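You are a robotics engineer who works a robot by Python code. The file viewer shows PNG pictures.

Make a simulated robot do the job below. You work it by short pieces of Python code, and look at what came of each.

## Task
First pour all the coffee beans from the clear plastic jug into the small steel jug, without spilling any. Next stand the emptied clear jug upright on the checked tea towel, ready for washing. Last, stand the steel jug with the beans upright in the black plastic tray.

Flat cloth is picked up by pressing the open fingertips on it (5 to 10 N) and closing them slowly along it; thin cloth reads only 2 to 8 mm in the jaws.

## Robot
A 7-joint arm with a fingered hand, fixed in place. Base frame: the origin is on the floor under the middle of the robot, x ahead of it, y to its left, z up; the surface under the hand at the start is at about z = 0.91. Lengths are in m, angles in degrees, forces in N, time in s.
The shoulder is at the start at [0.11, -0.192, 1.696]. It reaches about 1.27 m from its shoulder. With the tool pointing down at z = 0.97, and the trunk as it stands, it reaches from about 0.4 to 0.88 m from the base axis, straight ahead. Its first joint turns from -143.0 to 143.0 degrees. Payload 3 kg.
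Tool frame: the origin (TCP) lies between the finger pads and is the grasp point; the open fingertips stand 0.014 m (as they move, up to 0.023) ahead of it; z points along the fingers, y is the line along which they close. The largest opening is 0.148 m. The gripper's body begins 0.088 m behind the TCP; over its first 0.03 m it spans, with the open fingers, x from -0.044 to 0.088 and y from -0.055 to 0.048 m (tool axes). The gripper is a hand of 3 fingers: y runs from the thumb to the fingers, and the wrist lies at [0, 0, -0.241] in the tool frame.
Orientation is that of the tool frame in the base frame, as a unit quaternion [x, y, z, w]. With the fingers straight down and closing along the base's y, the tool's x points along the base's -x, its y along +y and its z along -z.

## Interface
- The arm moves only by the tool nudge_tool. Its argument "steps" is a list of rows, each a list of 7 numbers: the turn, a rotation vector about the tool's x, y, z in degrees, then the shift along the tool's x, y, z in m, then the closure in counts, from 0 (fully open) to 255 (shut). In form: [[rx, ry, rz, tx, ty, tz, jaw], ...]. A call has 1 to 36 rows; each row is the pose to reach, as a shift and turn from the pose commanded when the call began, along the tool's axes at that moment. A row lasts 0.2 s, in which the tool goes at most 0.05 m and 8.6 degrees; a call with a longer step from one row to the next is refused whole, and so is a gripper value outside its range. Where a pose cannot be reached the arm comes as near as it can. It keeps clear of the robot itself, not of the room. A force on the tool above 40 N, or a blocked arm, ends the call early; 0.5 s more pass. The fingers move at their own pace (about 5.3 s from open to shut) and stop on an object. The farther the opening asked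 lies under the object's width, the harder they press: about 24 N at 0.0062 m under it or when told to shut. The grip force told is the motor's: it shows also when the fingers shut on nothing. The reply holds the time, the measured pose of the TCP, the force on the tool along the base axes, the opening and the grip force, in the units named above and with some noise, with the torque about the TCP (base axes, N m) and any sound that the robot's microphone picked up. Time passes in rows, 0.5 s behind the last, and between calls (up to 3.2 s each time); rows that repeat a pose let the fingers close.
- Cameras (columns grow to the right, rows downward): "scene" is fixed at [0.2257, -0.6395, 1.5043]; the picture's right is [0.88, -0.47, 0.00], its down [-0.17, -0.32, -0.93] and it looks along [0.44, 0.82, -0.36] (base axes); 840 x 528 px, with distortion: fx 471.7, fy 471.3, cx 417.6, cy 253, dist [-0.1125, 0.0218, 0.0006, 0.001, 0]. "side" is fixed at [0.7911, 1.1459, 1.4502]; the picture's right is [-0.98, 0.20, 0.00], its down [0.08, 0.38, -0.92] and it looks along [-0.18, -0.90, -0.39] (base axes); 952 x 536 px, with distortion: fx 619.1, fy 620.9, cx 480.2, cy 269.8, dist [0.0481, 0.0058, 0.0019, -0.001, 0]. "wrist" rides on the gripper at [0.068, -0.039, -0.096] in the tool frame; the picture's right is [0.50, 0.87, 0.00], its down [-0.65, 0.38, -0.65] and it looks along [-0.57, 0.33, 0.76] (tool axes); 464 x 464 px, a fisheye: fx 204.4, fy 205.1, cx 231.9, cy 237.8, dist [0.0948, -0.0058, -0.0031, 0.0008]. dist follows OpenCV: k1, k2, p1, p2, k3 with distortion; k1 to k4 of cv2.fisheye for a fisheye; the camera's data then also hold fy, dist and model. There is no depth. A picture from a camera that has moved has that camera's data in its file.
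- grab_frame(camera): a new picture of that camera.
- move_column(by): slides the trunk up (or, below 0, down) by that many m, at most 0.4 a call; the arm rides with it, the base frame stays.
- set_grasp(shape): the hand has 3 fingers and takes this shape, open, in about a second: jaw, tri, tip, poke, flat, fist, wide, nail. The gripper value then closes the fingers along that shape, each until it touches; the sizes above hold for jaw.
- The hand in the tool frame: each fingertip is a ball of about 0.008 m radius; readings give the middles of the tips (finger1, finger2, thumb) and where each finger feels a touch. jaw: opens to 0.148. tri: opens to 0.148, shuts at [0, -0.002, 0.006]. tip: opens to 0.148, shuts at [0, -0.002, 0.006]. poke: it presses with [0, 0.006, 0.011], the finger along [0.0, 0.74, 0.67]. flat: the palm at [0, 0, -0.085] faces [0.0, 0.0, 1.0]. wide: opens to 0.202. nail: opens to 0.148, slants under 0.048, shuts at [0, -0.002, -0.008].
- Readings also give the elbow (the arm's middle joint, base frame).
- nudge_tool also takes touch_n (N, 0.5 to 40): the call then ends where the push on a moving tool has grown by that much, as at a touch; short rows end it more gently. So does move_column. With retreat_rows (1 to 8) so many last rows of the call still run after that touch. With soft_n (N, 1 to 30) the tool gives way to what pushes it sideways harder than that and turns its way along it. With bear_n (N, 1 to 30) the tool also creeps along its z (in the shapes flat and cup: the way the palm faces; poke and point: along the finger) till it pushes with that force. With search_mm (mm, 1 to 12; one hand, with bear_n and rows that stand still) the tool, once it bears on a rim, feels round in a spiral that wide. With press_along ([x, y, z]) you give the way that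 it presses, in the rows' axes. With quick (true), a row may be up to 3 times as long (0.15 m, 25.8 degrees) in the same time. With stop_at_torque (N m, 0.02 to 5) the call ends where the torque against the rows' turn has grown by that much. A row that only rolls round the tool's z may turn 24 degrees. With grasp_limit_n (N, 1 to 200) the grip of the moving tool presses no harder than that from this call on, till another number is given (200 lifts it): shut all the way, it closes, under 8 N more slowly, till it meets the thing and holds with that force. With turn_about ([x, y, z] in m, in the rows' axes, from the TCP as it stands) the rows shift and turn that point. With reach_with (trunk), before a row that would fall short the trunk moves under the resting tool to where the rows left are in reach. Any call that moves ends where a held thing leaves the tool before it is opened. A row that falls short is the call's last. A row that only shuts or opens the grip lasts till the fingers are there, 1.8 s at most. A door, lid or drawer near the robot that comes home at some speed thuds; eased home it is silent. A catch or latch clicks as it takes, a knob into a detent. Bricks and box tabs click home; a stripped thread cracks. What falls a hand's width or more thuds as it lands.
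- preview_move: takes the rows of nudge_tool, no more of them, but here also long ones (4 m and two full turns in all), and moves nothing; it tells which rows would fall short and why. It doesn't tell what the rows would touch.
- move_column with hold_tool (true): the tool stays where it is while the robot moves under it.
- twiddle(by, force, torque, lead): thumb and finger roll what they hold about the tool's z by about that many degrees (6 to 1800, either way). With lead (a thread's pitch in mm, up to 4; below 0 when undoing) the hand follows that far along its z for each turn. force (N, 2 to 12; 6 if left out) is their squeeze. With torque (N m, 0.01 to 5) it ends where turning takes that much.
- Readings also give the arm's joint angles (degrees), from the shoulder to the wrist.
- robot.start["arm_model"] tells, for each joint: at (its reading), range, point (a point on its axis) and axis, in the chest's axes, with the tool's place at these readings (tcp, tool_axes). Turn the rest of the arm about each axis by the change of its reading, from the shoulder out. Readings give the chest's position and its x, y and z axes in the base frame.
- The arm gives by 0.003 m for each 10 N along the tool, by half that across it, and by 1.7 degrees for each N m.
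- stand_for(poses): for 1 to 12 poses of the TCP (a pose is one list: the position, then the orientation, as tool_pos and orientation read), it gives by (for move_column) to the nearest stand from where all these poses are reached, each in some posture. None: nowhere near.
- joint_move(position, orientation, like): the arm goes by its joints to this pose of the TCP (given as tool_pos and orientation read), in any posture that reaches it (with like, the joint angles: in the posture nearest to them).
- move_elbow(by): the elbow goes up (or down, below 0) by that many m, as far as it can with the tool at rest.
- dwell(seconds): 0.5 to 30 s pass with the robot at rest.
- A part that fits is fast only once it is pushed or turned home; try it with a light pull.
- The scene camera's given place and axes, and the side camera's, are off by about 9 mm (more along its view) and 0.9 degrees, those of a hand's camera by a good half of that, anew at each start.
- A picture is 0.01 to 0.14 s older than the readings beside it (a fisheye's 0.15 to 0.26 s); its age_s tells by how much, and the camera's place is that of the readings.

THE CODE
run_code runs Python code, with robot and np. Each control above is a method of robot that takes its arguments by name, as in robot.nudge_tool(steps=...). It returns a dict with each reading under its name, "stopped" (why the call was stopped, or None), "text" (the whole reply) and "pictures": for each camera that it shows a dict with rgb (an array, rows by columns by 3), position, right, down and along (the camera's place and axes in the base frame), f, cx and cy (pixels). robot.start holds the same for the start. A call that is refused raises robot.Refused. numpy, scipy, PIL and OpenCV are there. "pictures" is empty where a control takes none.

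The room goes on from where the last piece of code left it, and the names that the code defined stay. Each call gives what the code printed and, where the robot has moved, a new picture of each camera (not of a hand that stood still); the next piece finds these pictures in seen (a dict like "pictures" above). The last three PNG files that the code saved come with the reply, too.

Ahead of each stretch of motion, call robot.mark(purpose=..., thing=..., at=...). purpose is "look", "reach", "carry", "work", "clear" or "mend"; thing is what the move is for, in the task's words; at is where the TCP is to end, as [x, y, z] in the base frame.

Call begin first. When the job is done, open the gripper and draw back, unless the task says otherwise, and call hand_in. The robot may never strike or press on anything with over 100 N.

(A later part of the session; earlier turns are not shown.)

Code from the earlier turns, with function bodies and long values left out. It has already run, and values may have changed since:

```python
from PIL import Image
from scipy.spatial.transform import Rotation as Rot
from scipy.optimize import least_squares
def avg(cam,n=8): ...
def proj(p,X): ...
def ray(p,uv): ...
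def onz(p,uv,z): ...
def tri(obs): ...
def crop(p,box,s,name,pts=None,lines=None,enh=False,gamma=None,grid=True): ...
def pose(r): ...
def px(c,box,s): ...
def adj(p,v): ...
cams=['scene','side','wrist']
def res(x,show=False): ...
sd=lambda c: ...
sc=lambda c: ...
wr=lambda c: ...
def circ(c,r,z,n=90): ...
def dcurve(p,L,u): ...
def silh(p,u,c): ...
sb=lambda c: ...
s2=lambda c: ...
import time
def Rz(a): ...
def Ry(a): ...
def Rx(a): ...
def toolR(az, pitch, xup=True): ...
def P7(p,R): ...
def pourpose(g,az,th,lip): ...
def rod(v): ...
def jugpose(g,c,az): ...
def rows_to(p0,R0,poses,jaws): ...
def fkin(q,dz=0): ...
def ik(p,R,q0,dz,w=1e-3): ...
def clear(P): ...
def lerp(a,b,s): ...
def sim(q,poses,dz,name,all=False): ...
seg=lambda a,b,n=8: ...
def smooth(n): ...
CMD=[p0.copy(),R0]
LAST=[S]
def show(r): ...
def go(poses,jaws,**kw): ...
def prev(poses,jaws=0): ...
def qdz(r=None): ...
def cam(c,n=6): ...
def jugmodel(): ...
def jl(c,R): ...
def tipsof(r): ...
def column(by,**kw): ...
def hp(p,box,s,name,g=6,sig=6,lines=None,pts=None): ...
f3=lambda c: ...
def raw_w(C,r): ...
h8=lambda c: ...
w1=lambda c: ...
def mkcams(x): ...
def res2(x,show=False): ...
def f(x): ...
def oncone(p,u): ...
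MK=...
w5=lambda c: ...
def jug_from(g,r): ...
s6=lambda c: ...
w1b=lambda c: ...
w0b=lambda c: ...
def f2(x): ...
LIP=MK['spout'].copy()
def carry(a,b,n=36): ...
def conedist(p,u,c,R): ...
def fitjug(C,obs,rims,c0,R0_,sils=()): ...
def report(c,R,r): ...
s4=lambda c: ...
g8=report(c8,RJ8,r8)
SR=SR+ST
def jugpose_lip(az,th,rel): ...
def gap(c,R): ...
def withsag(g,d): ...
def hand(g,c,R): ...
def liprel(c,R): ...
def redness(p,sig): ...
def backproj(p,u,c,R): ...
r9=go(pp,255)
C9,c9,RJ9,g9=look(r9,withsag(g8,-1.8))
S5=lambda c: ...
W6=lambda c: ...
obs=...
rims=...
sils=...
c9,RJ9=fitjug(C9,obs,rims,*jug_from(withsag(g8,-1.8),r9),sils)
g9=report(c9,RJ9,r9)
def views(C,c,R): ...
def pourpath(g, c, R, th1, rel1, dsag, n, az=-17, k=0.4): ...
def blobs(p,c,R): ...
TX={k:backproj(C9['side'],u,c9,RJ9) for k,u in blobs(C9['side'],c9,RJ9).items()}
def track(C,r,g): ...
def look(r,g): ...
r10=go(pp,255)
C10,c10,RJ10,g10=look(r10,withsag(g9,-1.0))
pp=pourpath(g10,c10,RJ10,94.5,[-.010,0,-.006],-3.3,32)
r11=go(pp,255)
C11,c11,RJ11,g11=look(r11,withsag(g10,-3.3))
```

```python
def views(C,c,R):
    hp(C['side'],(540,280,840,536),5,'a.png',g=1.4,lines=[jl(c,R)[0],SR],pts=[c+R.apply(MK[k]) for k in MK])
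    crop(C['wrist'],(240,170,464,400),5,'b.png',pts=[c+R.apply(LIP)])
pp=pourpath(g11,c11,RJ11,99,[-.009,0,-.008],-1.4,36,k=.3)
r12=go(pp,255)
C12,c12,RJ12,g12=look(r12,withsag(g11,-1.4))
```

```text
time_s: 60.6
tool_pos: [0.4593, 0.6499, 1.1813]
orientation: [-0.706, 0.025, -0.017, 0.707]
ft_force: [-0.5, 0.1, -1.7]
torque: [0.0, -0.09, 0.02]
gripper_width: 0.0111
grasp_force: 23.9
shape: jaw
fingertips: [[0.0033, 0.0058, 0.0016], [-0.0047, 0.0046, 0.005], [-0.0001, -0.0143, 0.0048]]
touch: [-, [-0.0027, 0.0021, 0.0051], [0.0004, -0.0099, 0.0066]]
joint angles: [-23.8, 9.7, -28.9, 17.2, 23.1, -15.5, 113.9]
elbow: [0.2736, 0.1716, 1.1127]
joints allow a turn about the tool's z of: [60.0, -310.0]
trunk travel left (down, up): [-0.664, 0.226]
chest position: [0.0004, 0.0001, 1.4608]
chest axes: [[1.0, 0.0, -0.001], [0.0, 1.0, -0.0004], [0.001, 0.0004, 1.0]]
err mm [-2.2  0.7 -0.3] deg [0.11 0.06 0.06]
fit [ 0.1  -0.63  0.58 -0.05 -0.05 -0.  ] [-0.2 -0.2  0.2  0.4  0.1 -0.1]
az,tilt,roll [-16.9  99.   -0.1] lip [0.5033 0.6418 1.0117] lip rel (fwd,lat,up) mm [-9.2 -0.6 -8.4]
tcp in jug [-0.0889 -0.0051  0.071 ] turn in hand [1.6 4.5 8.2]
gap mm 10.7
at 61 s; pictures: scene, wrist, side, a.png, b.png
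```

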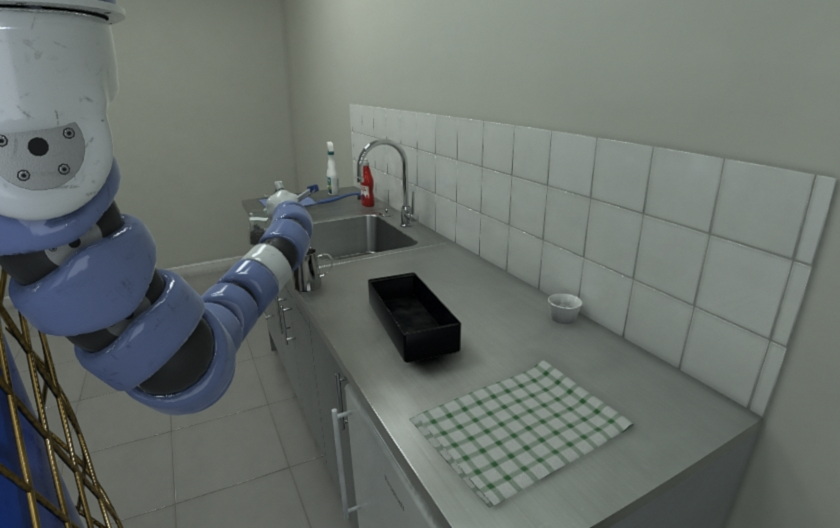

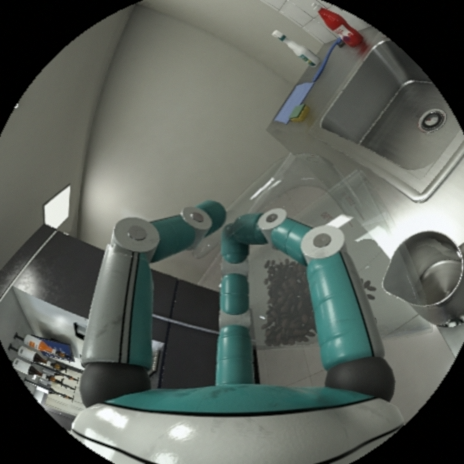

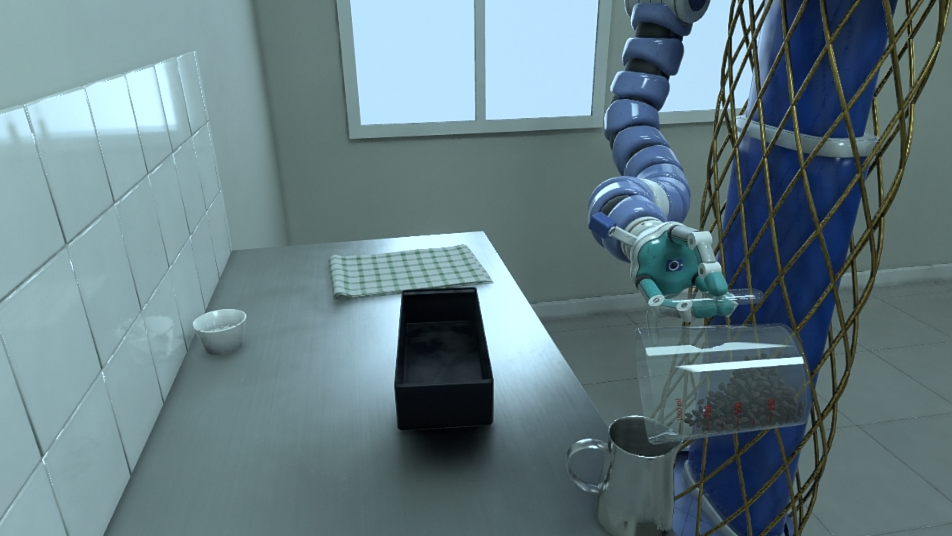

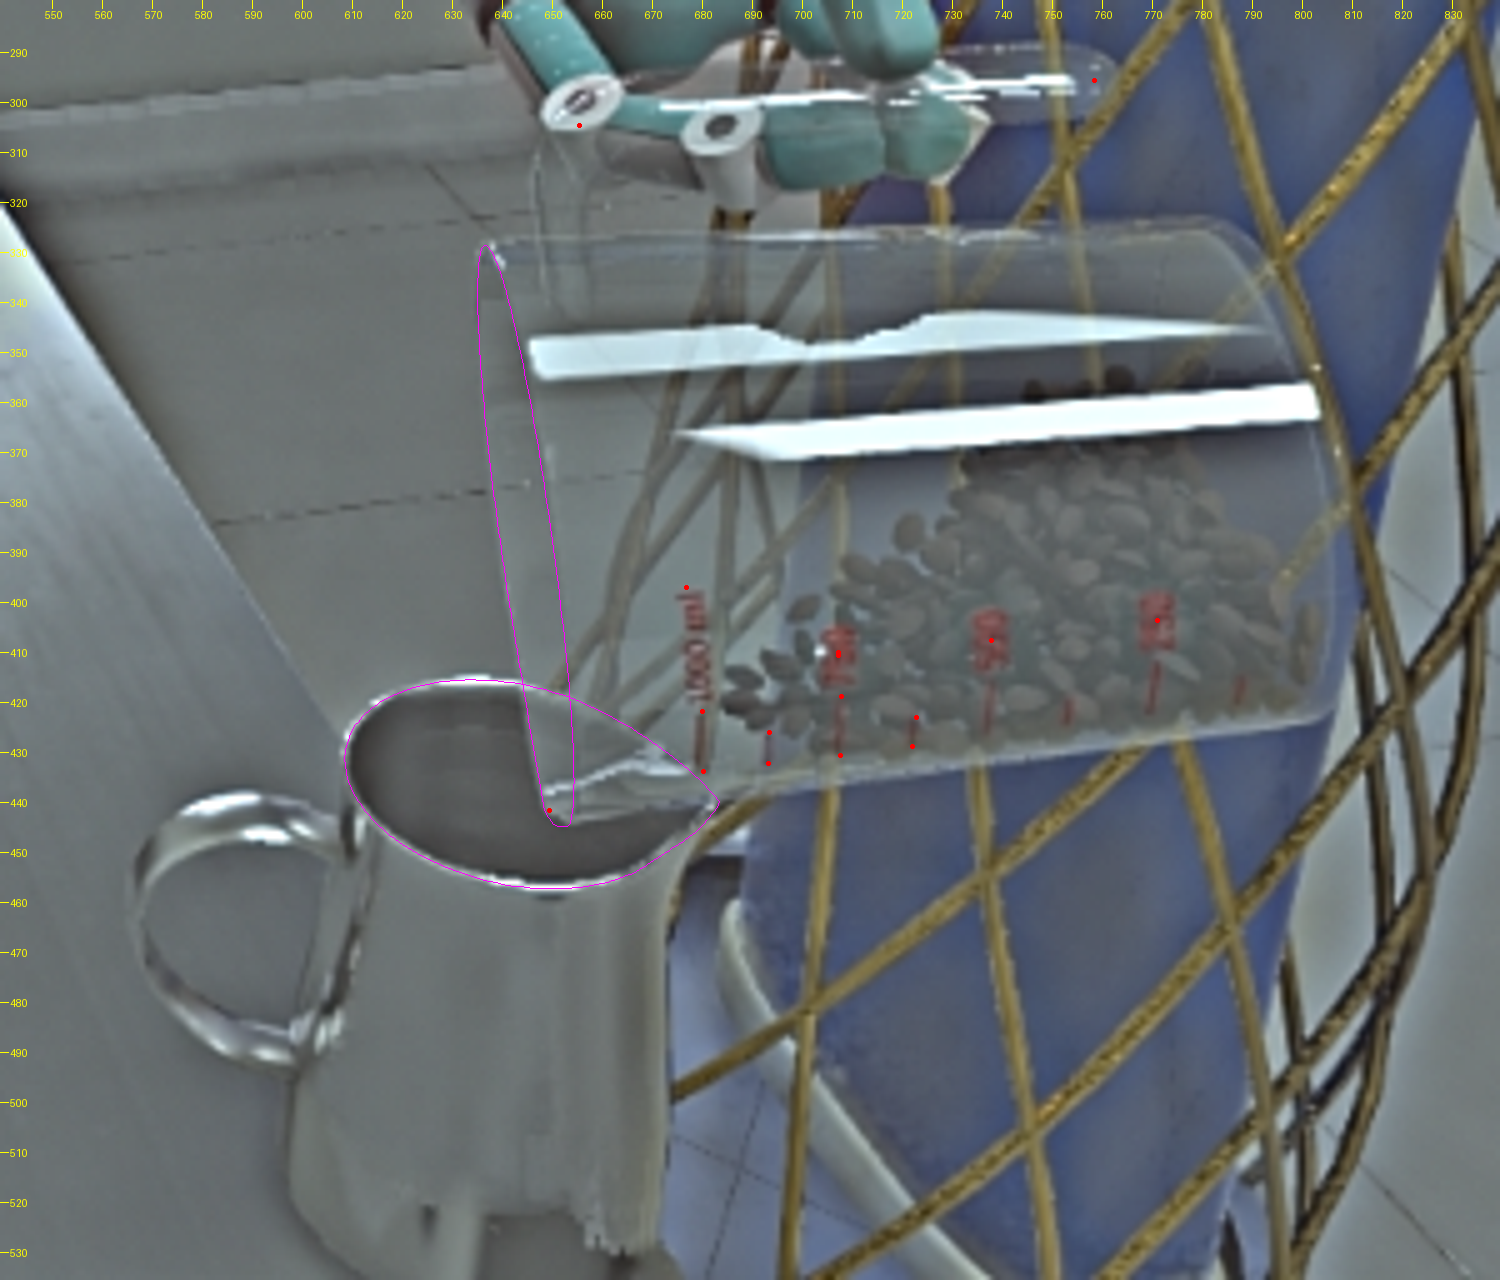

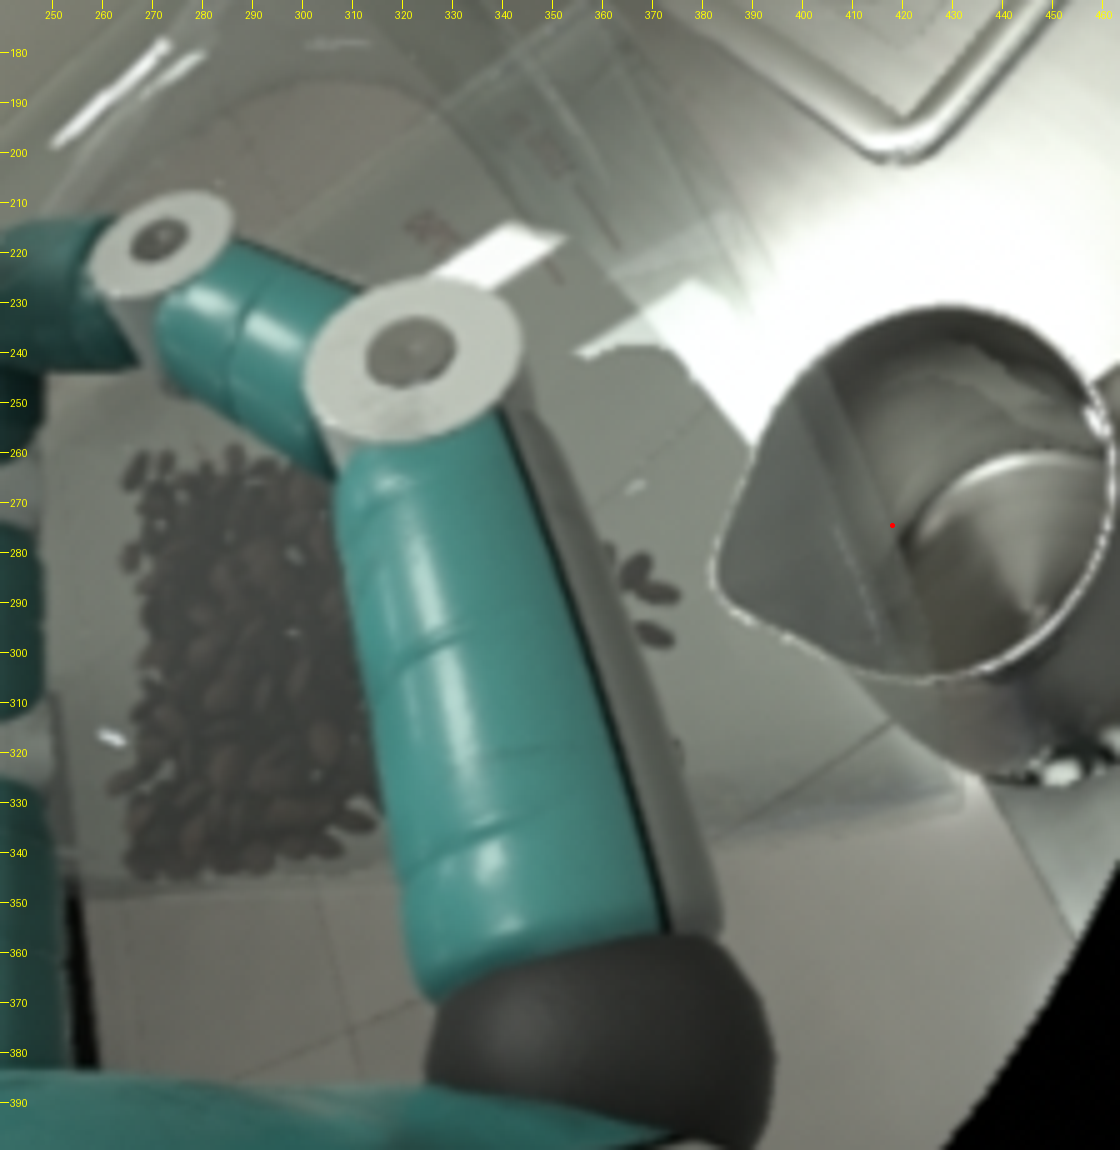

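```python
pp=pourpath(g12,c12,RJ12,103,[-.009,0,-.008],-1.2,36,k=.3)
r13=go(pp,255)
C13,c13,RJ13,g13=look(r13,withsag(g12,-1.2))
```

```text
time_s: 68.1
tool_pos: [0.471, 0.646, 1.1854]
orientation: [-0.697, 0.055, 0.013, 0.715]
ft_force: [-0.7, 0.4, -1.5]
torque: [-0.02, -0.01, -0.02]
gripper_width: 0.0112
grasp_force: 24.5
shape: jaw
fingertips: [[0.0033, 0.0058, 0.0016], [-0.0048, 0.0044, 0.0047], [-0.0001, -0.0143, 0.0048]]
touch: [-, [-0.0028, 0.0021, 0.0055], [-0.0002, -0.0097, 0.006]]
joint angles: [-21.1, 9.7, -29.6, 16.6, 25.5, -15.3, 115.7]
elbow: [0.2818, 0.1707, 1.1156]
joints allow a turn about the tool's z of: [60.0, -320.0]
trunk travel left (down, up): [-0.664, 0.226]
chest position: [0.0005, 0.0001, 1.4608]
chest axes: [[1.0, 0.0, -0.001], [0.0, 1.0, -0.0004], [0.001, 0.0004, 1.0]]
err mm [-2.2  0.1  0.8] deg [ 0.25 -0.14  0.11]
fit [-0.11  0.35 -0.35  0.02 -0.01  0.4 ] [ 0.   0.  -0.1 -0.1  0.  -0. ]
az,tilt,roll [-16.9 103.2   0.1] lip [0.5028 0.6427 1.0126] lip rel (fwd,lat,up) mm [-9.8  0.1 -7.4]
tcp in jug [-0.0893 -0.0054  0.0712] turn in hand [1.6 4.5 7.4]
gap mm 11.5
at 68 s; pictures: scene, wrist, side, a.png, b.png
```

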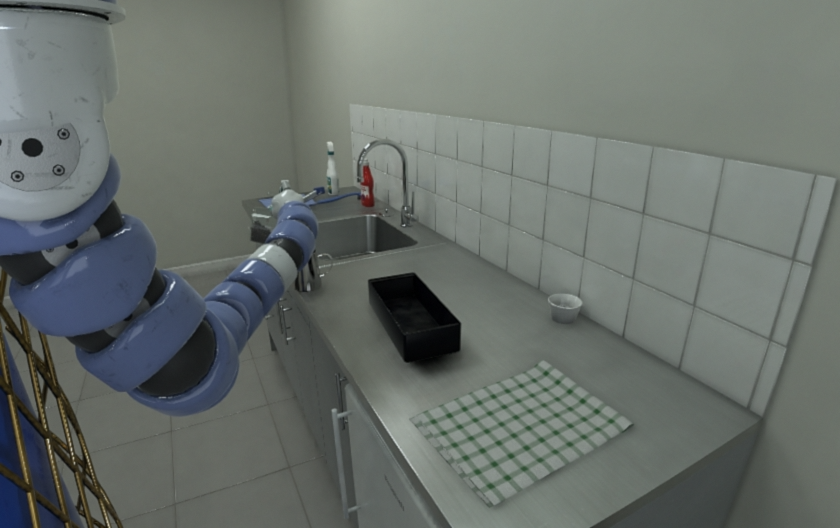

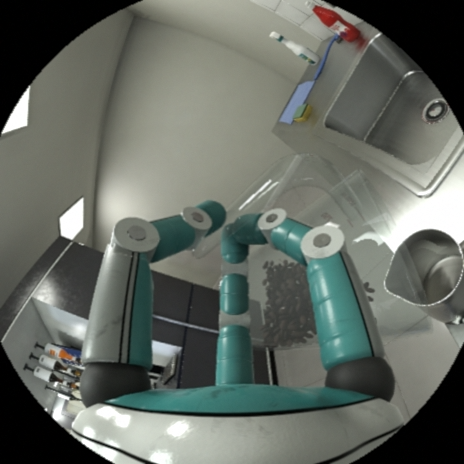

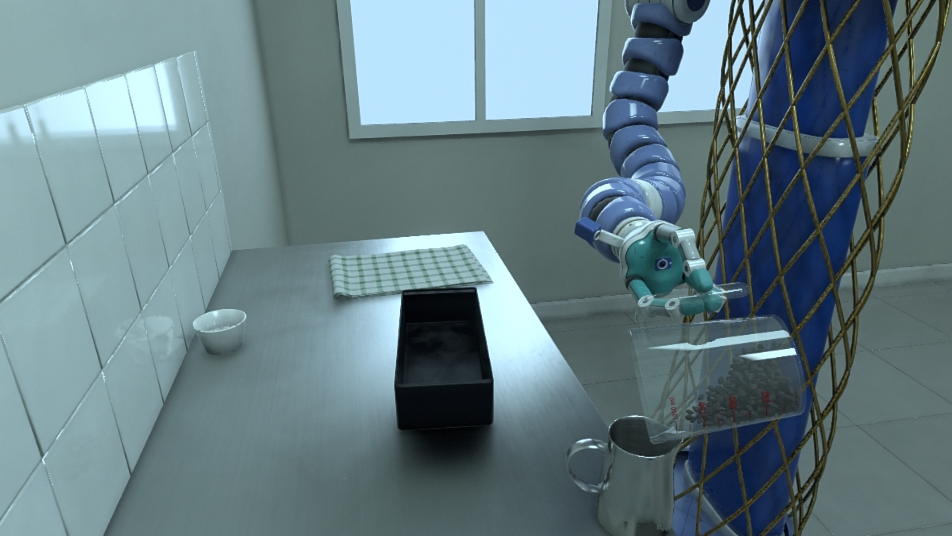

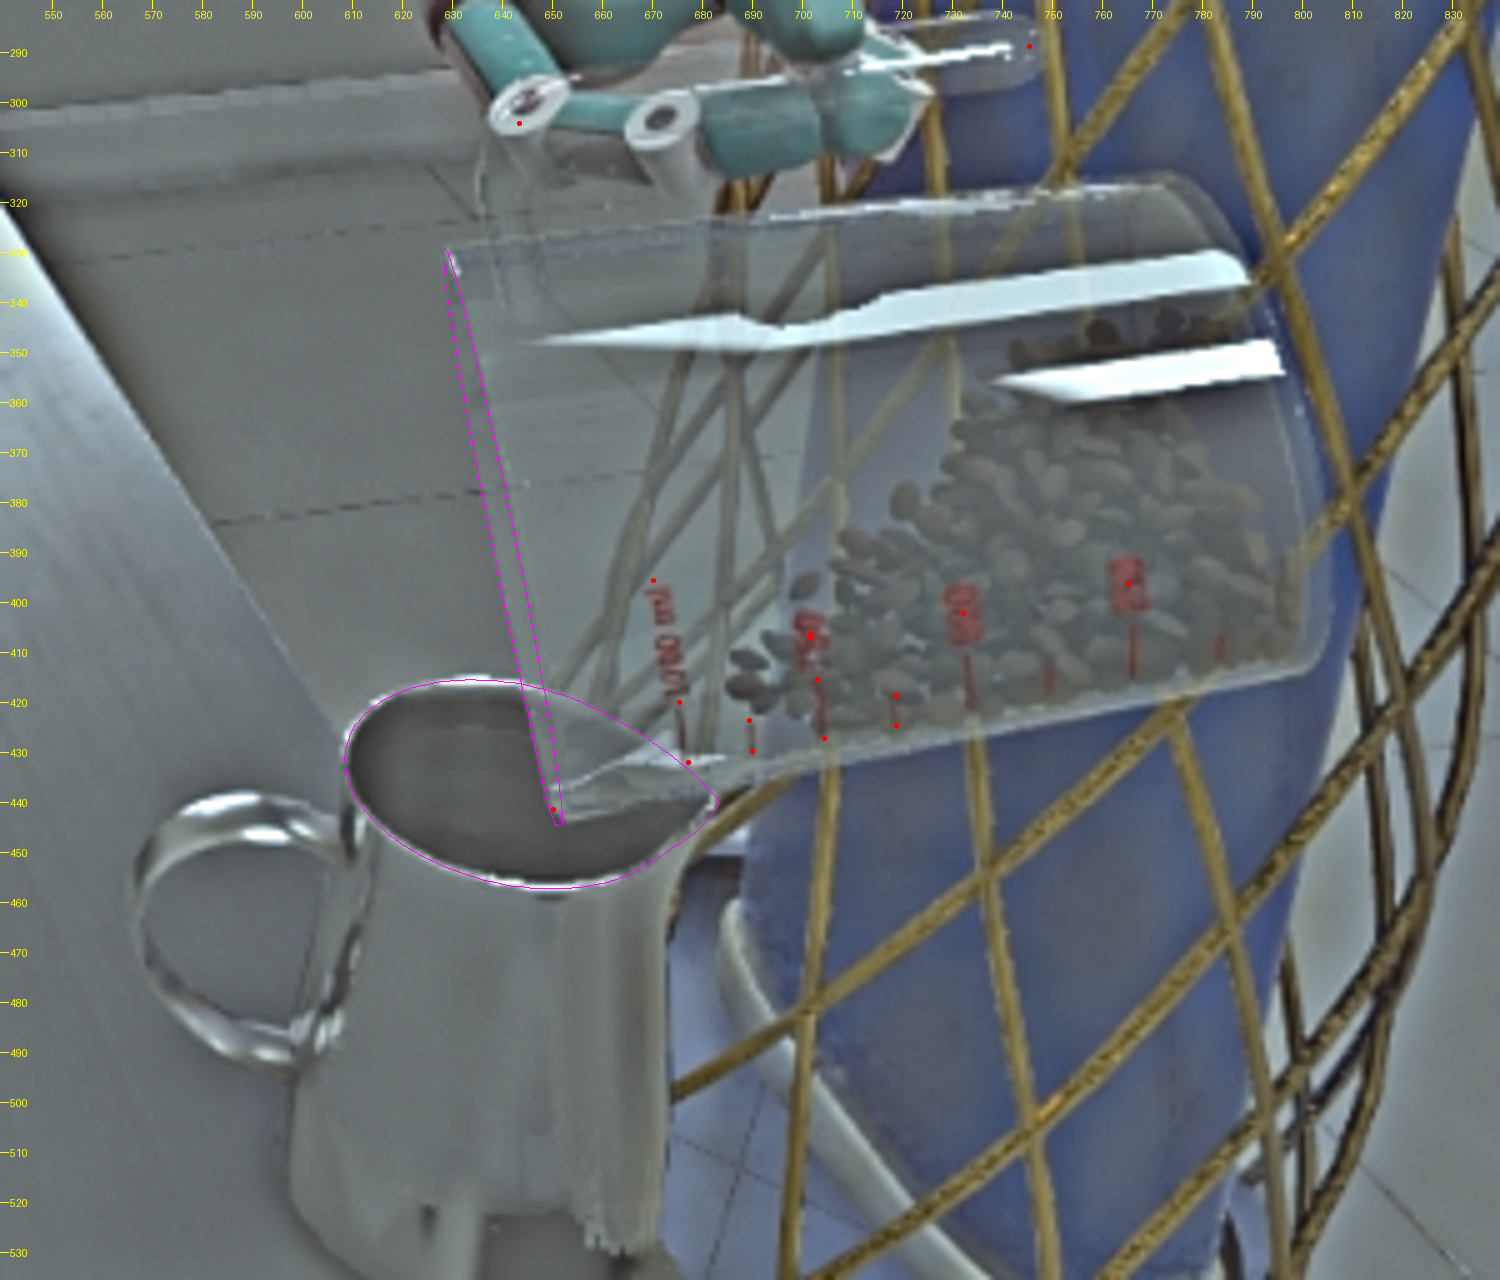

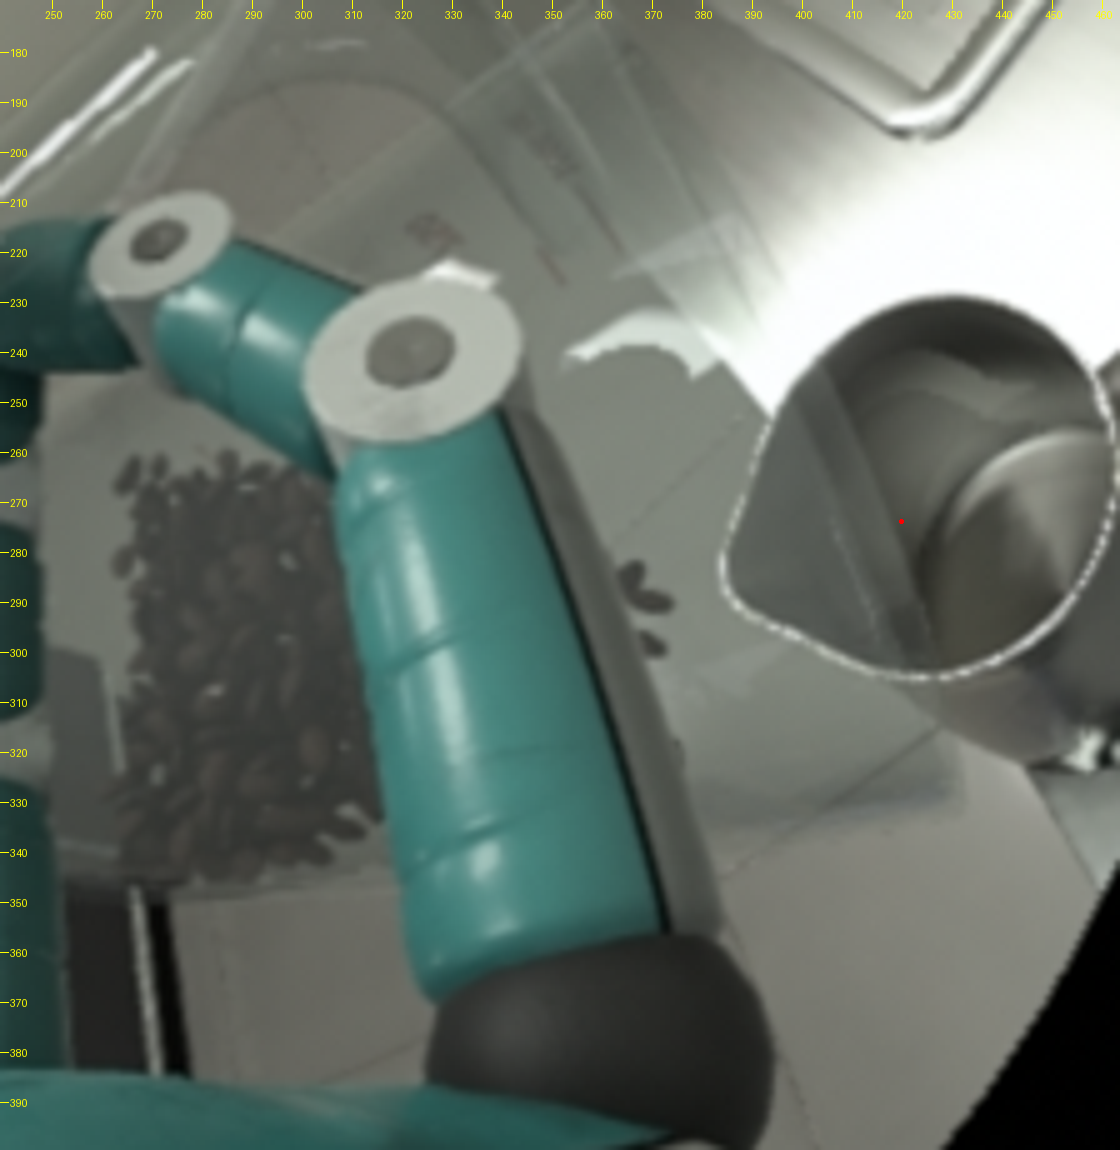

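```python
from scipy.spatial import cKDTree
class Dem:
    def __init__(s,N=360,r=.0039,mu=.35,muw=.35,spout=1,seed=0):
        s.r=r;s.mu=mu;s.muw=muw;s.sp=spout;rg=np.random.default_rng(seed)
        g=np.mgrid[-6:7,-6:7,0:8].reshape(3,-1).T*2.1*r+[0,0,.008]; g=g[np.hypot(g[:,0],g[:,1])<.042]; g=g[np.argsort(g[:,2],kind='stable')][:N]
        s.x=g+rg.normal(0,.0001,g.shape); s.v=rg.normal(0,.1,g.shape); s.out=[]; s.live=np.ones(N,bool); s.T=np.zeros((N,N,3),np.float32); s.W=np.zeros((2,N,3)); s.t=0
    def rad(s,x):
        a=np.abs(np.degrees(np.arctan2(x[:,1],x[:,0]))); z=x[:,2]
        return np.hypot(x[:,0],x[:,1])-(.0485+.053*z+s.sp*.0128*np.exp(-(a/17)**2)*np.clip((z-.112)/.0305,0,1.2)**1.3)
    def run(s,th0,th1,T,shake=None,dt=2.5e-4):
        k=4e6;c=1300.;n=int(T/dt);r=s.r
        def force(pen,nr,vr,sp,mu,m):
            vn=(vr*nr).sum(1); fn=np.maximum(k*m*pen-c*m*vn,0)*(pen>0); vt=vr-vn[:,None]*nr
            sp=sp+vt*dt; sp-=(sp*nr).sum(1)[:,None]*nr; ft=-.5*k*m*sp-.3*c*m*vt; a=np.linalg.norm(ft,axis=1)+1e-12; sc=np.minimum(1,mu*fn/a)[:,None]
            ft*=sc; sp=np.where(sc<1,-ft/(.5*k*m),sp); return fn[:,None]*nr+ft,sp
        I=None
        for it in range(n):
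            th=np.radians(th0+(th1-th0)*it/n)
            if it%12==0:
                if I is not None: s.T[I,Jx]=sp
                o=np.nonzero(s.live&(s.x[:,2]>.1435))[0]
                for i in o: s.out.append((s.t,np.degrees(th),s.x[i].copy(),s.v[i].copy()))
                s.live[o]=False; L=np.nonzero(s.live)[0]
                if len(L)<2: return
                P=cKDTree(s.x[L]).query_pairs(2*r+.0015,output_type='ndarray'); I,Jx=L[P[:,0]],L[P[:,1]]; sp=s.T[I,Jx].astype(float)
            x=s.x;v=s.v; F=np.zeros_like(x)+9.81*np.array([np.sin(th),0,-np.cos(th)])
            if shake: F+=shake(s.t)
            d=x[I]-x[Jx]; dn=np.linalg.norm(d,axis=1); f,sp=force(2*r-dn,d/dn[:,None],v[I]-v[Jx],sp,s.mu,.5)
            for a in range(3): F[:,a]+=np.bincount(I,f[:,a],len(x))-np.bincount(Jx,f[:,a],len(x))
            e=s.rad(x)
            if it%4==0:
                G=np.stack([(s.rad(x+h)-e)/1e-5 for h in np.eye(3)*1e-5],1); gn=np.linalg.norm(G,axis=1)+1e-9
            f,s.W[0]=force(e/gn+r,-G/gn[:,None],v,s.W[0],s.muw,1); F+=f
            f,s.W[1]=force(.003+r-x[:,2],np.zeros_like(x)+[0,0,1],v,s.W[1],s.muw,1); F+=f
            v+=F*dt; v[~s.live]=0; x+=v*dt; s.t+=dt
        s.T[I,Jx]=sp
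def land(out,rel):
    P=[]
    for t,th,x,v in out:
        R=Ry(th); X=R.apply(x-LIP)+rel; V=R.apply(v); h=max(X[2]-.002,0); tt=(V[2]+np.sqrt(V[2]**2+2*9.81*h))/9.81; P.append((X+V*tt)[:2])
    return np.array(P).reshape(-1,2)
def summ(d):
    if not d.out: print('  none out'); return
    print('  out',len(d.out),'dur',round(d.out[-1][0]-d.out[0][0],2),'maxlat',max(abs(o[2][1]) for o in d.out).round(4),'v',np.median([o[3][2] for o in d.out]).round(2),
      {f:(int((np.hypot(*land(d.out,[f,0,-.008]).T)>.030).sum()),int((np.hypot(*land(d.out,[f,0,-.008]).T)>.034).sum())) for f in(-.006,-.01,-.015,-.02,-.025)})
import copy
t=time.time()
d=Dem(mu=.3,muw=.35); d.run(0,0,.25); d.run(20,92,1.2); d.run(92,92,.5); print(time.time()-t,np.percentile(d.x[:,2],[50,95,100]),(.05-d.x[:,0]).max(),len(d.out))
base=copy.deepcopy(d)
for sp in (1,0):
    for th in (105,112):
        d=copy.deepcopy(base); d.sp=sp; d.run(th,th,1.2); print(sp,th); summ(d)
print(time.time()-t)
```

```text
2.700772762298584 [0.021  0.0634 0.0905] 0.08651791806387307 0
1 105
  out 203 dur 0.88 maxlat 0.0273 v 0.48 {-0.006: (0, 0), -0.01: (0, 0), -0.015: (0, 0), -0.02: (0, 0), -0.025: (0, 0)}
1 112
  out 359 dur 0.67 maxlat 0.034 v 0.66 {-0.006: (8, 2), -0.01: (5, 1), -0.015: (1, 1), -0.02: (1, 0), -0.025: (1, 0)}
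0 105
  out 163 dur 0.83 maxlat 0.0297 v 0.28 {-0.006: (2, 0), -0.01: (1, 0), -0.015: (0, 0), -0.02: (0, 0), -0.025: (0, 0)}
0 112
  out 359 dur 0.67 maxlat 0.036 v 0.52 {-0.006: (53, 22), -0.01: (26, 12), -0.015: (14, 4), -0.02: (7, 2), -0.025: (4, 1)}
7.6604530811309814
at 68 s; pictures: none, as the robot has not moved
```

```python
pp=pourpath(g13,c13,RJ13,106,[-.0135,0,-.0085],-.5,36,k=.2)
r14=go(pp,255)
C14,c14,RJ14,g14=look(r14,withsag(g13,-.3))
```

```text
time_s: 75.5
tool_pos: [0.4749, 0.6429, 1.186]
orientation: [-0.693, 0.074, 0.032, 0.717]
ft_force: [0.8, 0.2, -2.2]
torque: [-0.04, -0.04, 0.0]
gripper_width: 0.0113
grasp_force: 24.4
shape: jaw
fingertips: [[0.0033, 0.0058, 0.0016], [-0.0048, 0.0044, 0.0047], [-0.0001, -0.0143, 0.0048]]
touch: [-, [-0.0031, 0.002, 0.0056], [0.0003, -0.0104, 0.0061]]
joint angles: [-19.4, 9.7, -30.1, 16.1, 26.2, -15.2, 117.5]
elbow: [0.2885, 0.1695, 1.1172]
joints allow a turn about the tool's z of: [60.0, -320.0]
trunk travel left (down, up): [-0.664, 0.226]
chest position: [0.0005, 0.0001, 1.4608]
chest axes: [[1.0, 0.0, -0.0011], [0.0, 1.0, -0.0003], [0.0011, 0.0003, 1.0]]
err mm [-2.8 -1.8  1.1] deg [ 0.1  -0.24  0.17]
fit [-0.    0.48 -0.66 -0.   -0.02  0.31] [-0.3 -0.1  0.4 -0.  -0.1 -0. ]
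az,tilt,roll [-16.9 106.4  -0.2] lip [0.4974 0.6419 1.0111] lip rel (fwd,lat,up) mm [-14.8  -2.1  -9. ]
tcp in jug [-0.0899 -0.0059  0.0711] turn in hand [1.6 4.5 7.4]
gap mm 8.2
at 75 s; pictures: scene, wrist, side, a.png, b.png
```

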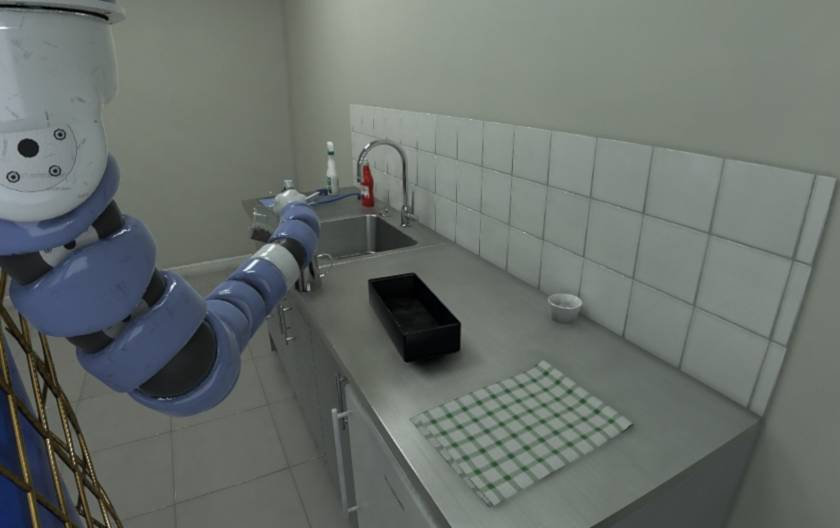

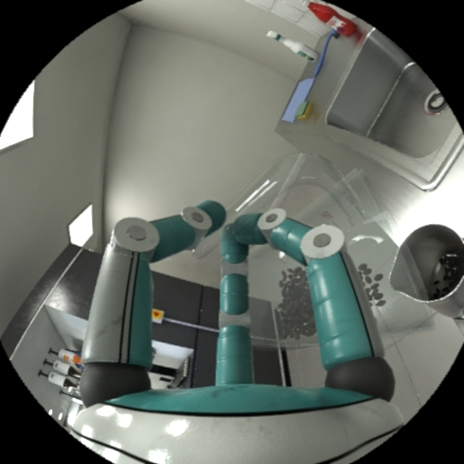

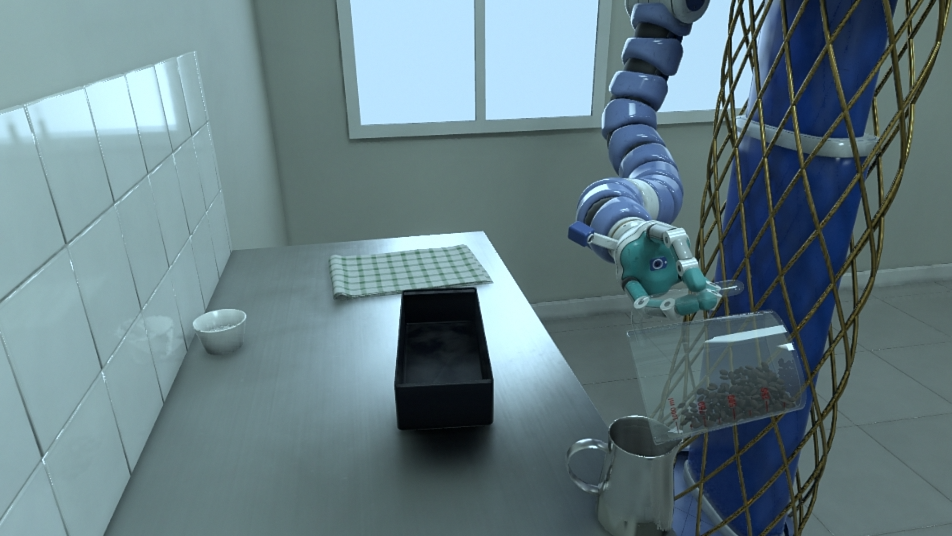

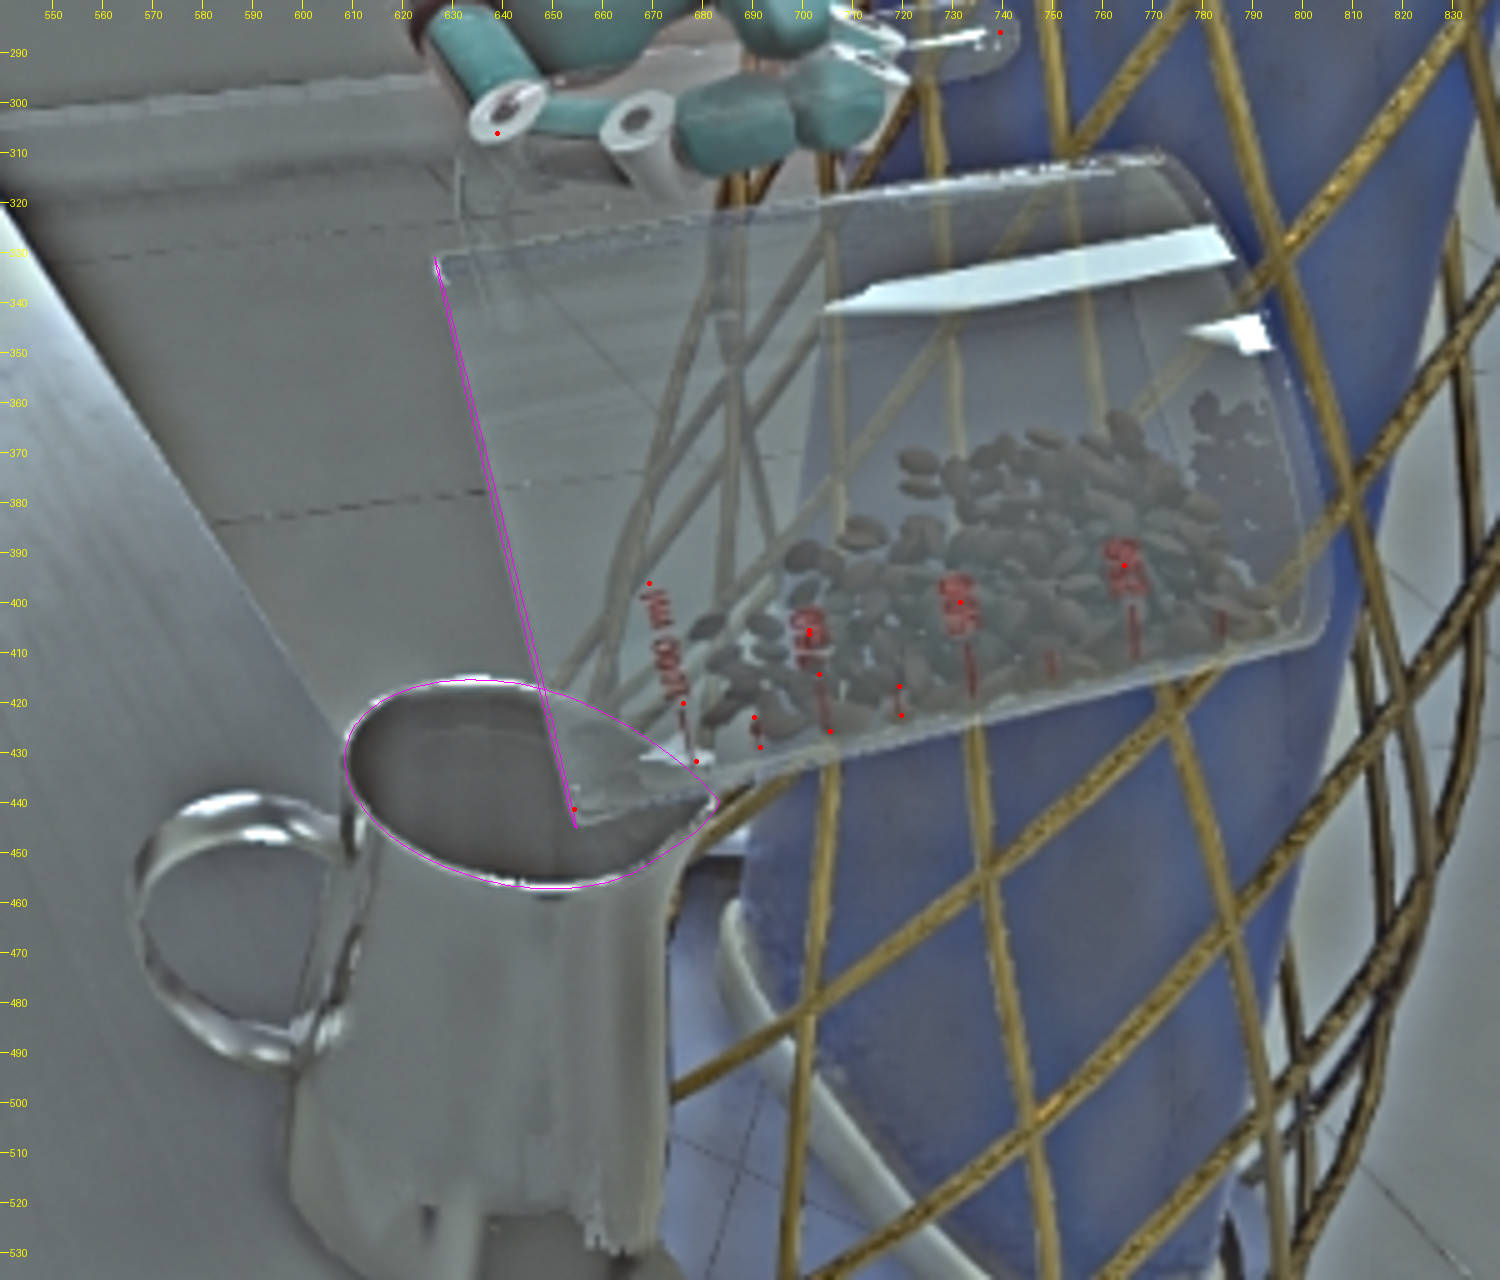

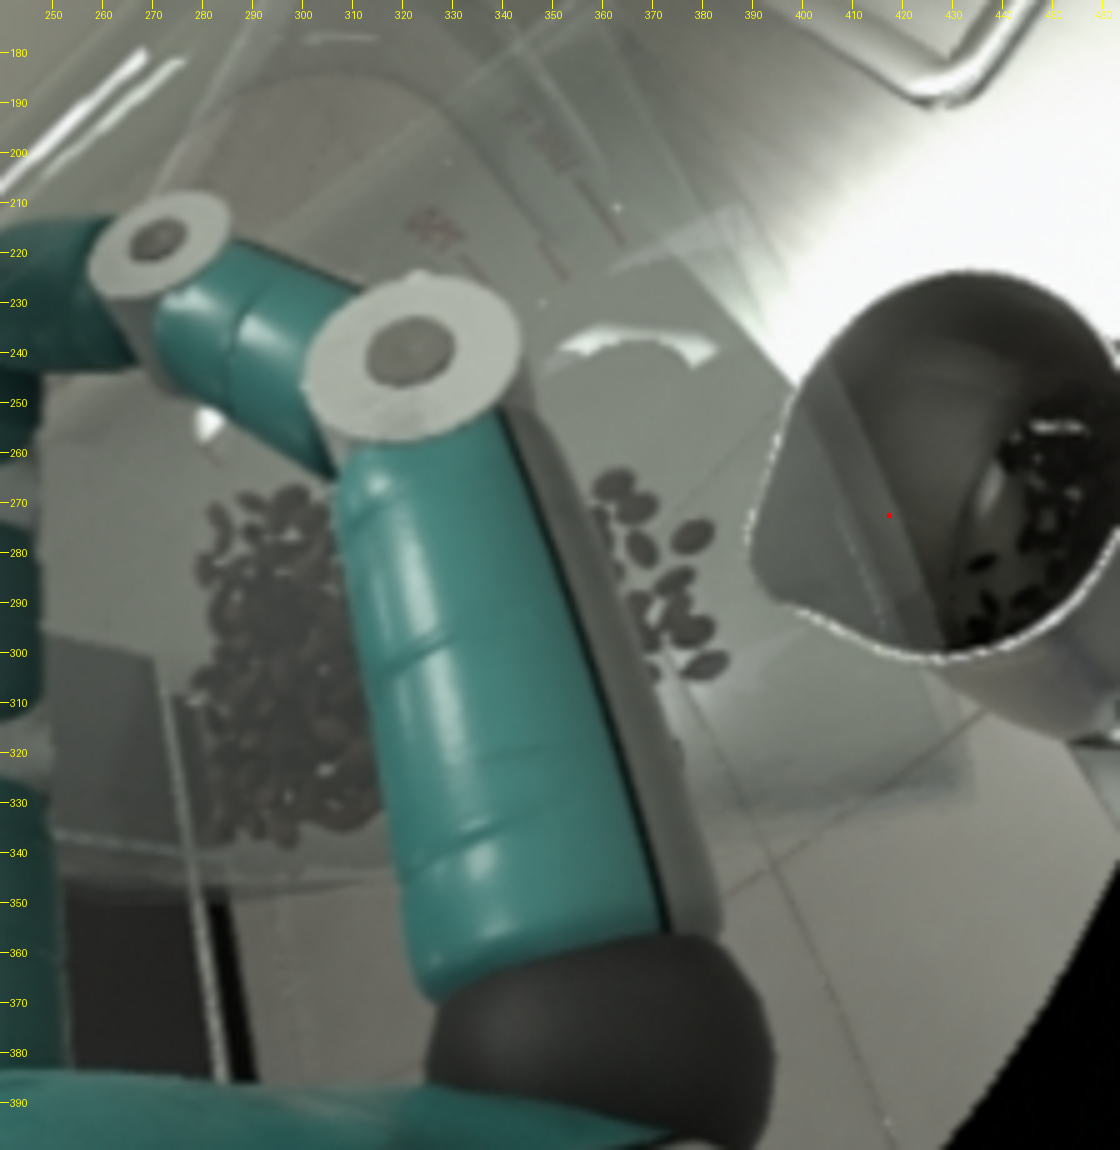

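```python
pp=pourpath(g14,c14,RJ14,110,[-.015,-.0003,-.0085],-.6,36,k=.2)
r15=go(pp,255)
C15,c15,RJ15,g15=look(r15,withsag(g14,-.5))
```

```text
time_s: 82.9
tool_pos: [0.4879, 0.6424, 1.1858]
orientation: [-0.682, 0.103, 0.056, 0.722]
ft_force: [-1.0, 0.1, -1.1]
torque: [-0.02, -0.08, 0.03]
gripper_width: 0.0121
grasp_force: 23.7
shape: jaw
fingertips: [[0.0033, 0.0058, 0.0016], [-0.0048, 0.0044, 0.0047], [-0.0001, -0.0143, 0.0048]]
touch: [-, [-0.0024, 0.0018, 0.005], [0.0005, -0.011, 0.0048]]
joint angles: [-17.2, 9.8, -30.5, 15.4, 28.7, -14.7, 119.1]
elbow: [0.2928, 0.1679, 1.1166]
joints allow a turn about the tool's z of: [60.0, -320.0]
trunk travel left (down, up): [-0.664, 0.226]
chest position: [0.0006, 0.0001, 1.4608]
chest axes: [[1.0, 0.0, -0.0011], [0.0, 1.0, -0.0003], [0.0011, 0.0003, 1.0]]
err mm [-0.6 -0.2 -0.6] deg [ 0.17  0.03 -0.2 ]
fit [ 0.11 -0.74  1.22  0.08  0.06  1.21] [ 0.6  0.2 -0.1 -0.2 -0.4  0.4]
az,tilt,roll [-17.4 111.6  -0.3] lip [0.4952 0.6451 1.0109] lip rel (fwd,lat,up) mm [-17.8   0.5  -9.2]
tcp in jug [-0.0887 -0.0052  0.0712] turn in hand [1.7 4.5 8.1]
gap mm 8.7
at 83 s; pictures: scene, wrist, side, a.png, b.png
```

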